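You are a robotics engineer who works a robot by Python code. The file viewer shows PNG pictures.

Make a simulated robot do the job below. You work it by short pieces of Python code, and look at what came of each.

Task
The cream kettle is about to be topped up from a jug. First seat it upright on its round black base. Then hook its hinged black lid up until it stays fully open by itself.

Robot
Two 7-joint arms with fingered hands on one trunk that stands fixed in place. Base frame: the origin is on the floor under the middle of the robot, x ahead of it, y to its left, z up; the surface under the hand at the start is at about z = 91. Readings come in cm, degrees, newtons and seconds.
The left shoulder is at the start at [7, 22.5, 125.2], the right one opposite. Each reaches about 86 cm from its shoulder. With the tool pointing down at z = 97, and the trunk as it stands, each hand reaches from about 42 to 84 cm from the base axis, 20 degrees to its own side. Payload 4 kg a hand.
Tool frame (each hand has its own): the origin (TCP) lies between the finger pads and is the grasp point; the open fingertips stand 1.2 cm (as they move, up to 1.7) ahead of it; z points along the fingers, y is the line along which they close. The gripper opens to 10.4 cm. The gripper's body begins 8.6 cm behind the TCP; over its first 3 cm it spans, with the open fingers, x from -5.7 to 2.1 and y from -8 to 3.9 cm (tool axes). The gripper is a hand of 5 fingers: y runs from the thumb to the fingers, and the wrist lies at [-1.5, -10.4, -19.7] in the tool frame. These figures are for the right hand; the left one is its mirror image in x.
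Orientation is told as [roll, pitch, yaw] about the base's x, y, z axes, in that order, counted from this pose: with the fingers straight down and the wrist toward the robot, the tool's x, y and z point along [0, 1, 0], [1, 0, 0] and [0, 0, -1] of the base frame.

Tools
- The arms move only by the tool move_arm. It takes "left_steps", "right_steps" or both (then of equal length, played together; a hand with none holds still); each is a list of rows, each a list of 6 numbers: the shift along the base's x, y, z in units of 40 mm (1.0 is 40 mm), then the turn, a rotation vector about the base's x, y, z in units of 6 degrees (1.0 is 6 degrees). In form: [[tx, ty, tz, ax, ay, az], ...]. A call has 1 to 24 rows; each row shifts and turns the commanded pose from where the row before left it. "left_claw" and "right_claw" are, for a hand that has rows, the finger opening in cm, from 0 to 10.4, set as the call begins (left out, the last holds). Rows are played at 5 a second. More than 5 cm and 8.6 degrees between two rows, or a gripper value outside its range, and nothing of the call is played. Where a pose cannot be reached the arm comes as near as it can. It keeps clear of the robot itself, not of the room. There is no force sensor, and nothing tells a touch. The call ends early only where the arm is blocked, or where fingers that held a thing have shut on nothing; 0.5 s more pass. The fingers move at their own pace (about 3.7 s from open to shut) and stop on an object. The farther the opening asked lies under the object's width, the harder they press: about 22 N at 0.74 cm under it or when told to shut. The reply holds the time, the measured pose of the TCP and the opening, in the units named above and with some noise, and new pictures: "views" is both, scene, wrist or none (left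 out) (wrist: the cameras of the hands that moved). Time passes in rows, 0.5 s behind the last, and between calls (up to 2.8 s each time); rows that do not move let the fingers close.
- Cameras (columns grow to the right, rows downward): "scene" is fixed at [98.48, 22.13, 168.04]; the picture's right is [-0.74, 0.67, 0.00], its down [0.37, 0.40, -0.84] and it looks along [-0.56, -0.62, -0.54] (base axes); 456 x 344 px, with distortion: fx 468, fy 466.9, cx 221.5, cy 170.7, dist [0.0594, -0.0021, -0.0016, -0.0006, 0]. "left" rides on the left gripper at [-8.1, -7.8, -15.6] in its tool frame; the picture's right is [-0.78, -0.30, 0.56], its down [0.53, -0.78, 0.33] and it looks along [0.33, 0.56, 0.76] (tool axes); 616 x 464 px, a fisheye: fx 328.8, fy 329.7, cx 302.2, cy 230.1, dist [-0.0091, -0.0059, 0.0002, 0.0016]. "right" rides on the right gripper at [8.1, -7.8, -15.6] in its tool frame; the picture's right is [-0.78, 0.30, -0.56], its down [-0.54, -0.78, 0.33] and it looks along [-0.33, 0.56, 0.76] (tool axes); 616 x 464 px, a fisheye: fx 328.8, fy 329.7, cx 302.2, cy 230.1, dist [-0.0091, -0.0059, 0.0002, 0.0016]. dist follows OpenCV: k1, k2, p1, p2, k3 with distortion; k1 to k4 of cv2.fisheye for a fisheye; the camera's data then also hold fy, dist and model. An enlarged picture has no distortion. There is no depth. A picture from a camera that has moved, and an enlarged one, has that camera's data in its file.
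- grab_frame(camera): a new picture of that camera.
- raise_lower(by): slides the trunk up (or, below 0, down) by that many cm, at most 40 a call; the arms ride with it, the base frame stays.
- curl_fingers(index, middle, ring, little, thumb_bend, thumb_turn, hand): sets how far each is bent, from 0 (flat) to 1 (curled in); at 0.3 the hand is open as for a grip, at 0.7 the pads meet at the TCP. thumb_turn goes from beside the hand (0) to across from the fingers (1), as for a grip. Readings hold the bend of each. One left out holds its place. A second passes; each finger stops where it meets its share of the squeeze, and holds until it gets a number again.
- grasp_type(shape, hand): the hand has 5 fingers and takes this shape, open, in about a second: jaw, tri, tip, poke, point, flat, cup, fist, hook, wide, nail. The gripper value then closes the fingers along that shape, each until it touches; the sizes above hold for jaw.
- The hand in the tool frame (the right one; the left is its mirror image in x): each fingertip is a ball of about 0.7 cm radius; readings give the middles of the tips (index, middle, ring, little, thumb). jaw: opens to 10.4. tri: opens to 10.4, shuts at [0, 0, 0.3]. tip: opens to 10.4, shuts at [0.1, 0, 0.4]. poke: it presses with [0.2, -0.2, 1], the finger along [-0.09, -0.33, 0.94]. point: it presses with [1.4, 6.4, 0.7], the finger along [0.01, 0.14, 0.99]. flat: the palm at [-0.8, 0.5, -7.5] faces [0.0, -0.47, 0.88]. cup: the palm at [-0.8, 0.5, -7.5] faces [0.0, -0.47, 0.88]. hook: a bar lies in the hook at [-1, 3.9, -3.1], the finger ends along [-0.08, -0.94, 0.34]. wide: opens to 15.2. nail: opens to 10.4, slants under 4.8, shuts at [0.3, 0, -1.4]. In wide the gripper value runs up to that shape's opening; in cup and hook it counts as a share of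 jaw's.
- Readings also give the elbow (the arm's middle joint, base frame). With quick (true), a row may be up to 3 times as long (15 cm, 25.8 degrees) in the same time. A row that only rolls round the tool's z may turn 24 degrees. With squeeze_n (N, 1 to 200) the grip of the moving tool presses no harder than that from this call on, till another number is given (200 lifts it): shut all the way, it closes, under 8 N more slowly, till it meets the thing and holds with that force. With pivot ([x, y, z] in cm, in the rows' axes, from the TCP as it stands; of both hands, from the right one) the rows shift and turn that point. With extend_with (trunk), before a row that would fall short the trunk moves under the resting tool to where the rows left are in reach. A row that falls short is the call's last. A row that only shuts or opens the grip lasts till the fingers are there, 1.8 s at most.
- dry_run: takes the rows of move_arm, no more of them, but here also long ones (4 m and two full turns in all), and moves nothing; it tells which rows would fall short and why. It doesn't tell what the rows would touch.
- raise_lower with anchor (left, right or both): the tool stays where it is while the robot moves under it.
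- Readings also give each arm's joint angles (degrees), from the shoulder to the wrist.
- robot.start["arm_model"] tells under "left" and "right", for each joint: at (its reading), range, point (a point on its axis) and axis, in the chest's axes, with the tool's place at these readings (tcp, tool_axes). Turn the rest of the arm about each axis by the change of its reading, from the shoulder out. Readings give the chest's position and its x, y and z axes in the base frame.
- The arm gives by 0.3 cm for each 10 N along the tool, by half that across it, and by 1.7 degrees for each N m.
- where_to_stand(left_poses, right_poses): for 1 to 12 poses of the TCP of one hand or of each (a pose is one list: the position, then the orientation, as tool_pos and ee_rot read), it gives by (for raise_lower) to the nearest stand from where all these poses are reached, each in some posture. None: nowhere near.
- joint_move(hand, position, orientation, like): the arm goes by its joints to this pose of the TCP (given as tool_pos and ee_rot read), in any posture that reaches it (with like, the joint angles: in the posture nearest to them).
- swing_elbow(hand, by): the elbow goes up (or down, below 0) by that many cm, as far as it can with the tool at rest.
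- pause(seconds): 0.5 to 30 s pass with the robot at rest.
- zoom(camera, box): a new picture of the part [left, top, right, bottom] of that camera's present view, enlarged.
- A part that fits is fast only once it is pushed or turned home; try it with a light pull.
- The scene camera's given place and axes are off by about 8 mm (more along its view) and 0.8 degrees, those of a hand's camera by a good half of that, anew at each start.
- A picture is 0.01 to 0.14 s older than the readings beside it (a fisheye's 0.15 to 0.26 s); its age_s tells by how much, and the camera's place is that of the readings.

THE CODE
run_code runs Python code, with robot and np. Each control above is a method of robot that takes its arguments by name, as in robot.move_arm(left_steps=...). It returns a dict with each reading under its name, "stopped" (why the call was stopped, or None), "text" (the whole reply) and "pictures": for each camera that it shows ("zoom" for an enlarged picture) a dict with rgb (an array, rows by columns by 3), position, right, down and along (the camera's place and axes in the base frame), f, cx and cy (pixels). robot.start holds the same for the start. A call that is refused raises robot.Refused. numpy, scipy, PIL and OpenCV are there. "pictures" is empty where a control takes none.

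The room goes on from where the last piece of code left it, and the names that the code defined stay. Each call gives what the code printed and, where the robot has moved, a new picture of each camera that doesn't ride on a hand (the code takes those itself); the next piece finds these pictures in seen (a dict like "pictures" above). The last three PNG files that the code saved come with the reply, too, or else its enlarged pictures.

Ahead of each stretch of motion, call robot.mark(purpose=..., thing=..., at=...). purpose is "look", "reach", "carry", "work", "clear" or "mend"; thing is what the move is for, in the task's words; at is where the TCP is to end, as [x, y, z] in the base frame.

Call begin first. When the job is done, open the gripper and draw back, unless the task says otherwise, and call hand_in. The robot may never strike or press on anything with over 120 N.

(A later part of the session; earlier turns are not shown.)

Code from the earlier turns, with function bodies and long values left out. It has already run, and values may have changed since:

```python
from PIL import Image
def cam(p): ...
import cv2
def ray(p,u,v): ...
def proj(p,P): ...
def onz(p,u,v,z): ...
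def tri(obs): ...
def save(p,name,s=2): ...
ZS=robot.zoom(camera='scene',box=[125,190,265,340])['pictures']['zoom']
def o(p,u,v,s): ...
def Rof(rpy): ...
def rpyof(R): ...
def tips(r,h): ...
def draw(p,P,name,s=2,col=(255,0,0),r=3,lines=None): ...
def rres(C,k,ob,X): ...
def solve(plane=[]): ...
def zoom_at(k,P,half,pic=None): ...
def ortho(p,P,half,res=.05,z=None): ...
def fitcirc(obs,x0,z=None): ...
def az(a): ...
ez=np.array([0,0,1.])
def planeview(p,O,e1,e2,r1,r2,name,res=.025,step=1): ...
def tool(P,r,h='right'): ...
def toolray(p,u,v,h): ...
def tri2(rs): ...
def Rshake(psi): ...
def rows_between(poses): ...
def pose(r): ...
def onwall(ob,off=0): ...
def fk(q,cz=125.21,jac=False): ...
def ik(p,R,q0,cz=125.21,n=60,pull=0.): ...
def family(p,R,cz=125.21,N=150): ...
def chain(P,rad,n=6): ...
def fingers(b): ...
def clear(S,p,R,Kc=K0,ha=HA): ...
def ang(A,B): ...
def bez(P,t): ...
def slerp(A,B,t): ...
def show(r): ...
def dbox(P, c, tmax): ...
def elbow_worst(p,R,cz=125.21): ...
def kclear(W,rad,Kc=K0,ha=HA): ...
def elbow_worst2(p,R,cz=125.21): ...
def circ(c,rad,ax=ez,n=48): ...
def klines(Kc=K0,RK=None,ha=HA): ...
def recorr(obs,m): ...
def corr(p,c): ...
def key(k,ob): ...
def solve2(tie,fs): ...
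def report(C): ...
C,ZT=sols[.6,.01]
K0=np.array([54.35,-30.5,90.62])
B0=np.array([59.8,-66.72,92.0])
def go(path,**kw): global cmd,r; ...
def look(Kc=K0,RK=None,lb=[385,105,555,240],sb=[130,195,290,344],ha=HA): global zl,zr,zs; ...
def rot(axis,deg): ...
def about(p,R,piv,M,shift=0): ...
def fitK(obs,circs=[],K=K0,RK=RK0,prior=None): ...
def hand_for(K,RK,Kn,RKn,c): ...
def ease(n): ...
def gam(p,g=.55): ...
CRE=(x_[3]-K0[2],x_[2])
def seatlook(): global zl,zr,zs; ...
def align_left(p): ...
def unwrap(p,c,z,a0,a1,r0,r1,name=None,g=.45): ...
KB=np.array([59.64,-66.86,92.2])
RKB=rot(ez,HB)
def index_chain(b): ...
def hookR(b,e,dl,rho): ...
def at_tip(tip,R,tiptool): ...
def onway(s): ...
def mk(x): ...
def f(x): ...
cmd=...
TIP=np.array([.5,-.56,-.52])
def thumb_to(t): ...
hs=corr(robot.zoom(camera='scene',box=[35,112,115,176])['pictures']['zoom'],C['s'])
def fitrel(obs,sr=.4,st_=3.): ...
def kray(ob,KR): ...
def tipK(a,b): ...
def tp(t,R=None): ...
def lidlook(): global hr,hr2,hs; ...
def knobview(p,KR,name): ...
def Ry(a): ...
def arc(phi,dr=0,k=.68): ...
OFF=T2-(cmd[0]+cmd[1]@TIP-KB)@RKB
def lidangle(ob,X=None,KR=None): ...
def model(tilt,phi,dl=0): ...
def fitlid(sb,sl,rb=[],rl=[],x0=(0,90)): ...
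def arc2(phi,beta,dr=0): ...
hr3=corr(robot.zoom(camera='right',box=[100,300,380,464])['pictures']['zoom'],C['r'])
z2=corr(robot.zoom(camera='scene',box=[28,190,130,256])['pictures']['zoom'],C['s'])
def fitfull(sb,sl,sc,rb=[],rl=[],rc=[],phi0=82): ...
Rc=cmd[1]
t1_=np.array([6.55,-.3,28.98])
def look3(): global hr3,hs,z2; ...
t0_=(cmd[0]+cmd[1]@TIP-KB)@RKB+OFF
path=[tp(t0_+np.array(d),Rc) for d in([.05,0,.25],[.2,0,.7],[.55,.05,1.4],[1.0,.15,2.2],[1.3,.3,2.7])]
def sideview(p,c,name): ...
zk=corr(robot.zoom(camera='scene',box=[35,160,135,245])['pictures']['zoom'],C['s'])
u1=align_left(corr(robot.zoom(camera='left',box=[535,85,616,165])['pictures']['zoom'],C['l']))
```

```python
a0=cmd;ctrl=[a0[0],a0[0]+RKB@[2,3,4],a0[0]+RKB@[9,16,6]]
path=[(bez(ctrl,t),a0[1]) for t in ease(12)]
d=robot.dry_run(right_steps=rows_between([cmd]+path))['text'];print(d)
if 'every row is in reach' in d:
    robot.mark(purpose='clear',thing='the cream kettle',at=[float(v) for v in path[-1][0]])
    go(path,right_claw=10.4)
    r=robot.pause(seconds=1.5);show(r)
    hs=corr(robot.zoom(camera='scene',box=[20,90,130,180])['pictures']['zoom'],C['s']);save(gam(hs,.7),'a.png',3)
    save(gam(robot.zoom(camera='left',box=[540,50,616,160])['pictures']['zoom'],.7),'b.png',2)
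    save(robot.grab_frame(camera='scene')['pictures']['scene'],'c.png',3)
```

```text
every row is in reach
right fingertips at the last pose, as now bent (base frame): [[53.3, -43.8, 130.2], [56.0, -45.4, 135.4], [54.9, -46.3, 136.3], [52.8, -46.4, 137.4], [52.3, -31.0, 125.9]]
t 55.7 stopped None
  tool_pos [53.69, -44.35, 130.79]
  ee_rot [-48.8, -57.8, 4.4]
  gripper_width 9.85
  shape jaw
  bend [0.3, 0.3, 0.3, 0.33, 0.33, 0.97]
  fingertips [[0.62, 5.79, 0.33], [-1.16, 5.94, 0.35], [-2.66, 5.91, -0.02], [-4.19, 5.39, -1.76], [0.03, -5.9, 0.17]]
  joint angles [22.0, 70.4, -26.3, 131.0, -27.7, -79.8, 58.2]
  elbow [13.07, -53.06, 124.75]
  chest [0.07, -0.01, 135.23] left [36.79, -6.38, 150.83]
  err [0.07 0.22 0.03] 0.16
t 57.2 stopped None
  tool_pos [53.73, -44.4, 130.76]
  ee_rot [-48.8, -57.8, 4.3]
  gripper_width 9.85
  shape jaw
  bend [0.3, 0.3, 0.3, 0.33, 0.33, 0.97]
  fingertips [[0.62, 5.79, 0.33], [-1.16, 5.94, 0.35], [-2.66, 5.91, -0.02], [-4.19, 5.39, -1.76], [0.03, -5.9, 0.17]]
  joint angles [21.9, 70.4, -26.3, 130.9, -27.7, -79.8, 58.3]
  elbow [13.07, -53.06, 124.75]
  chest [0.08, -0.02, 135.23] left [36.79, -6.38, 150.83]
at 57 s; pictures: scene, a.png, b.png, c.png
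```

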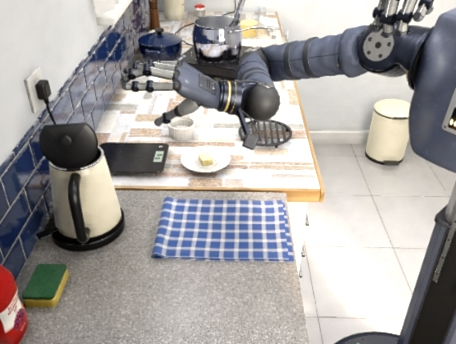

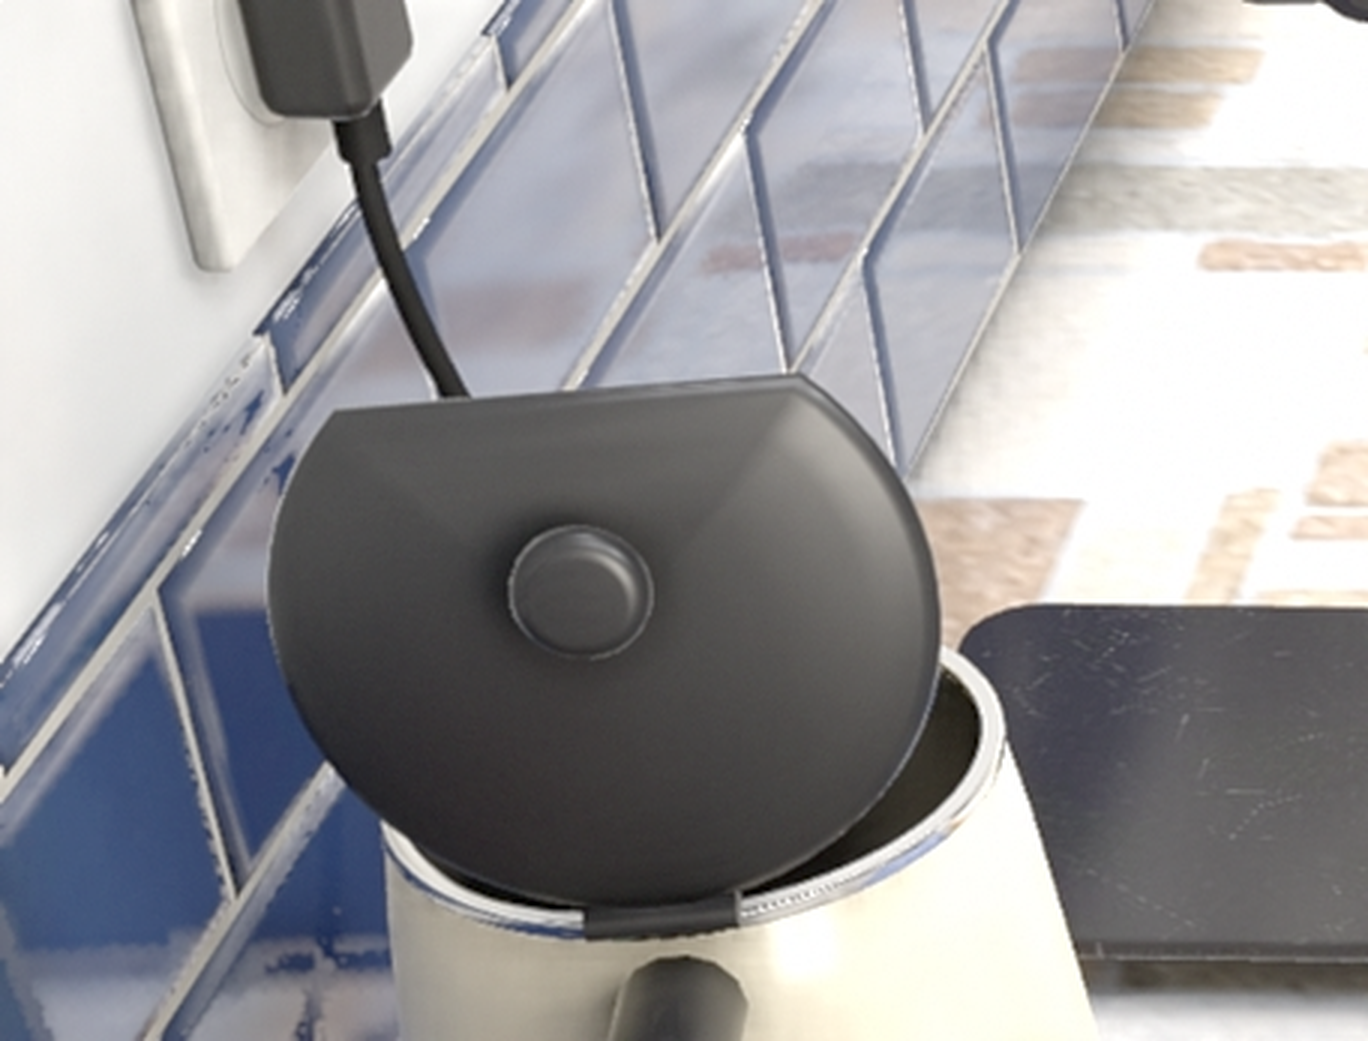

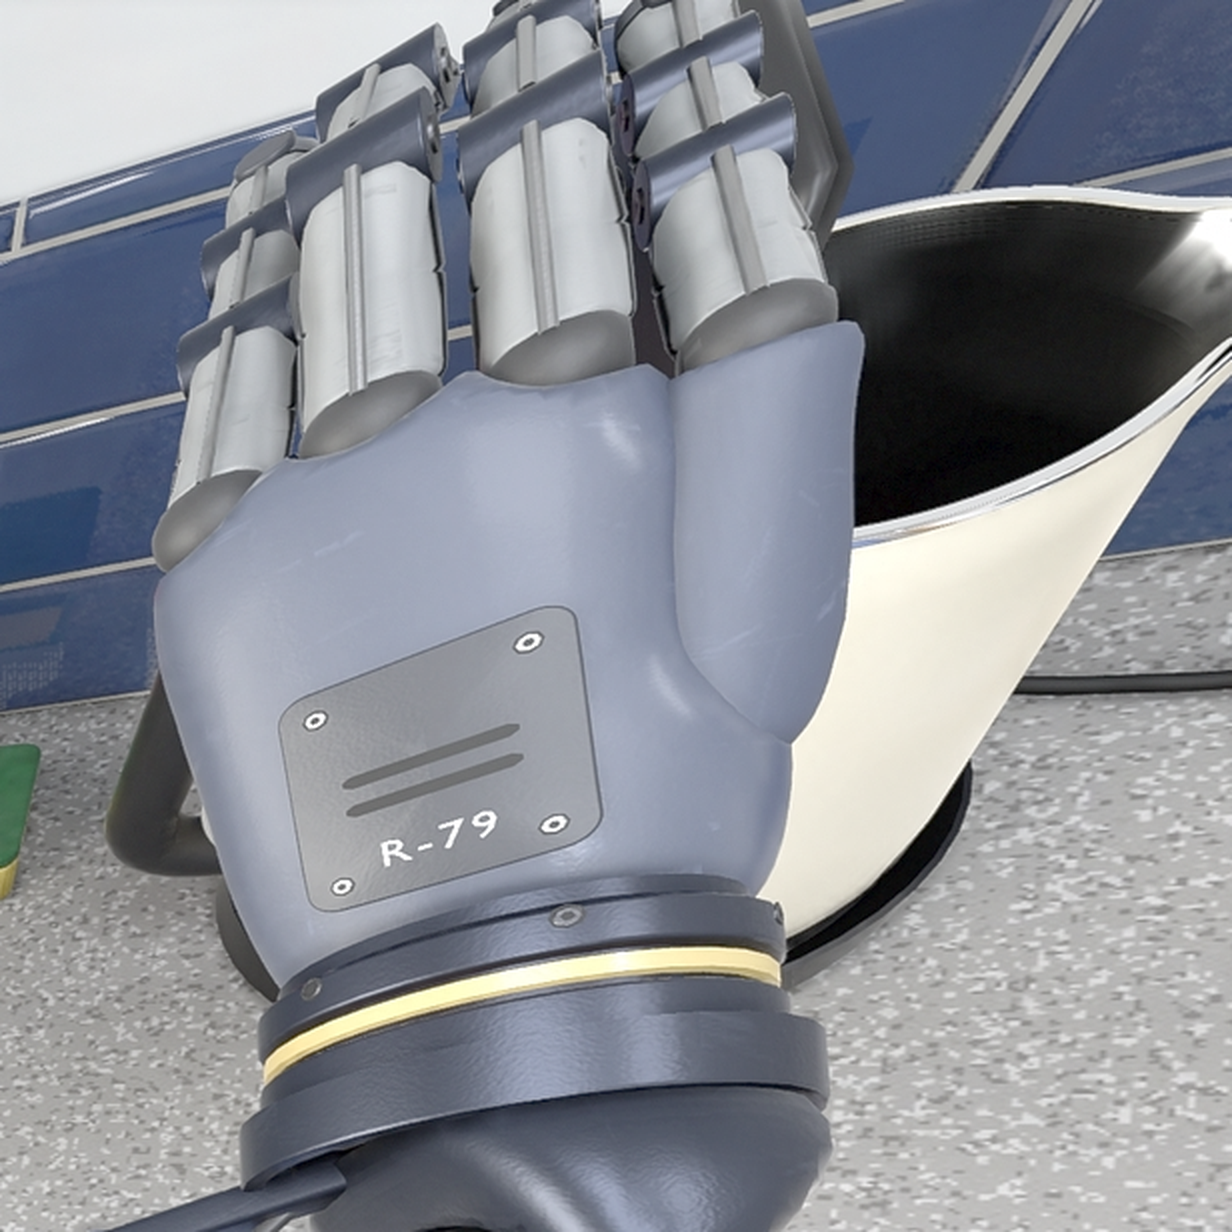

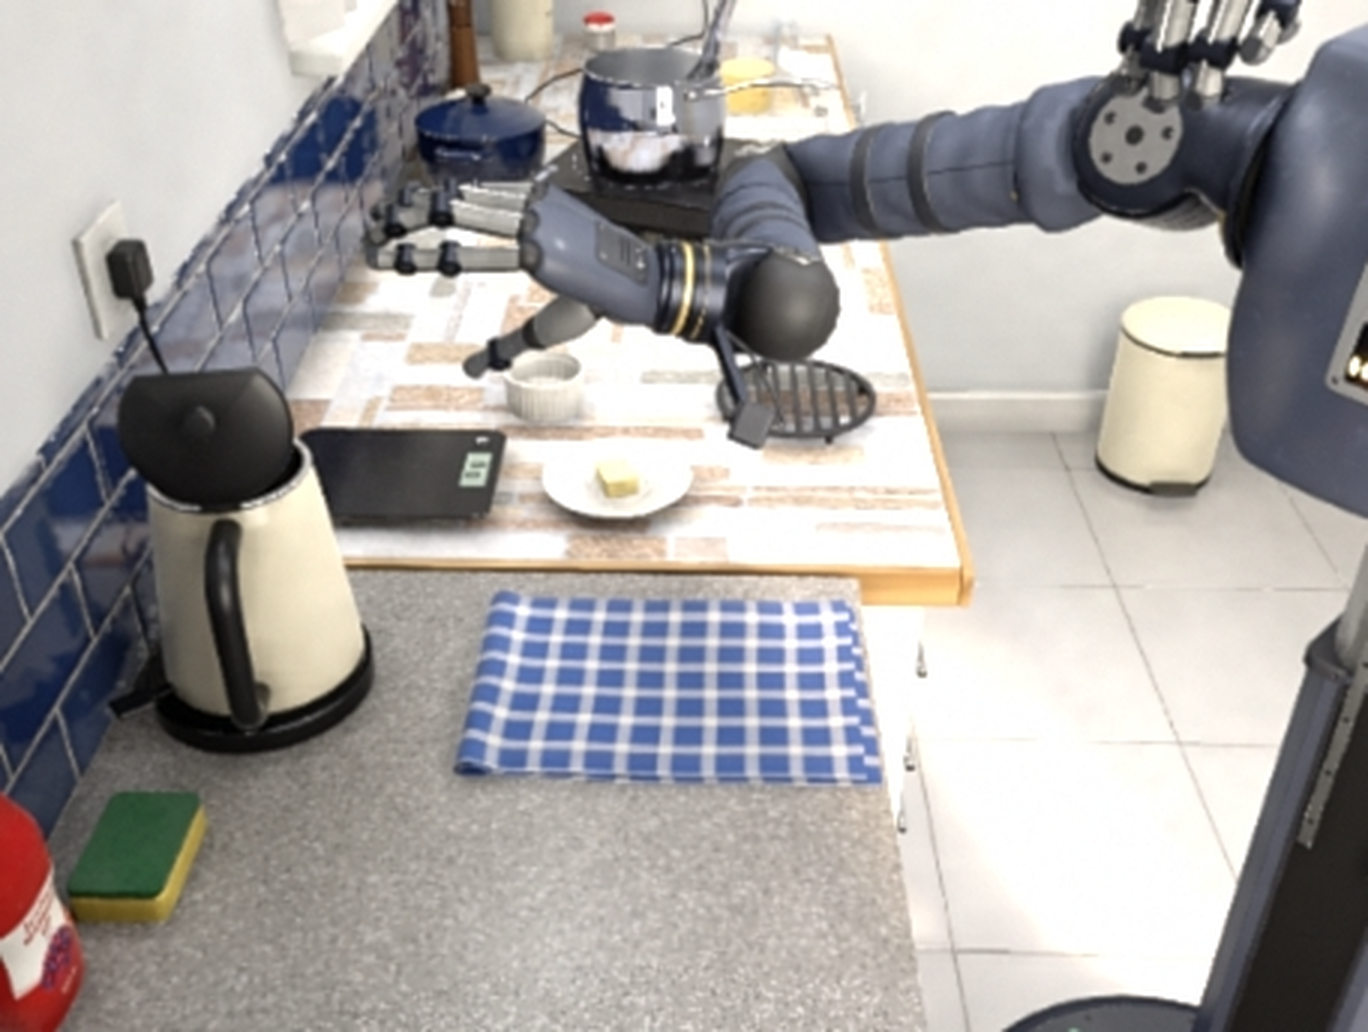

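Request:
hand_in()

```text
Handed in.
```

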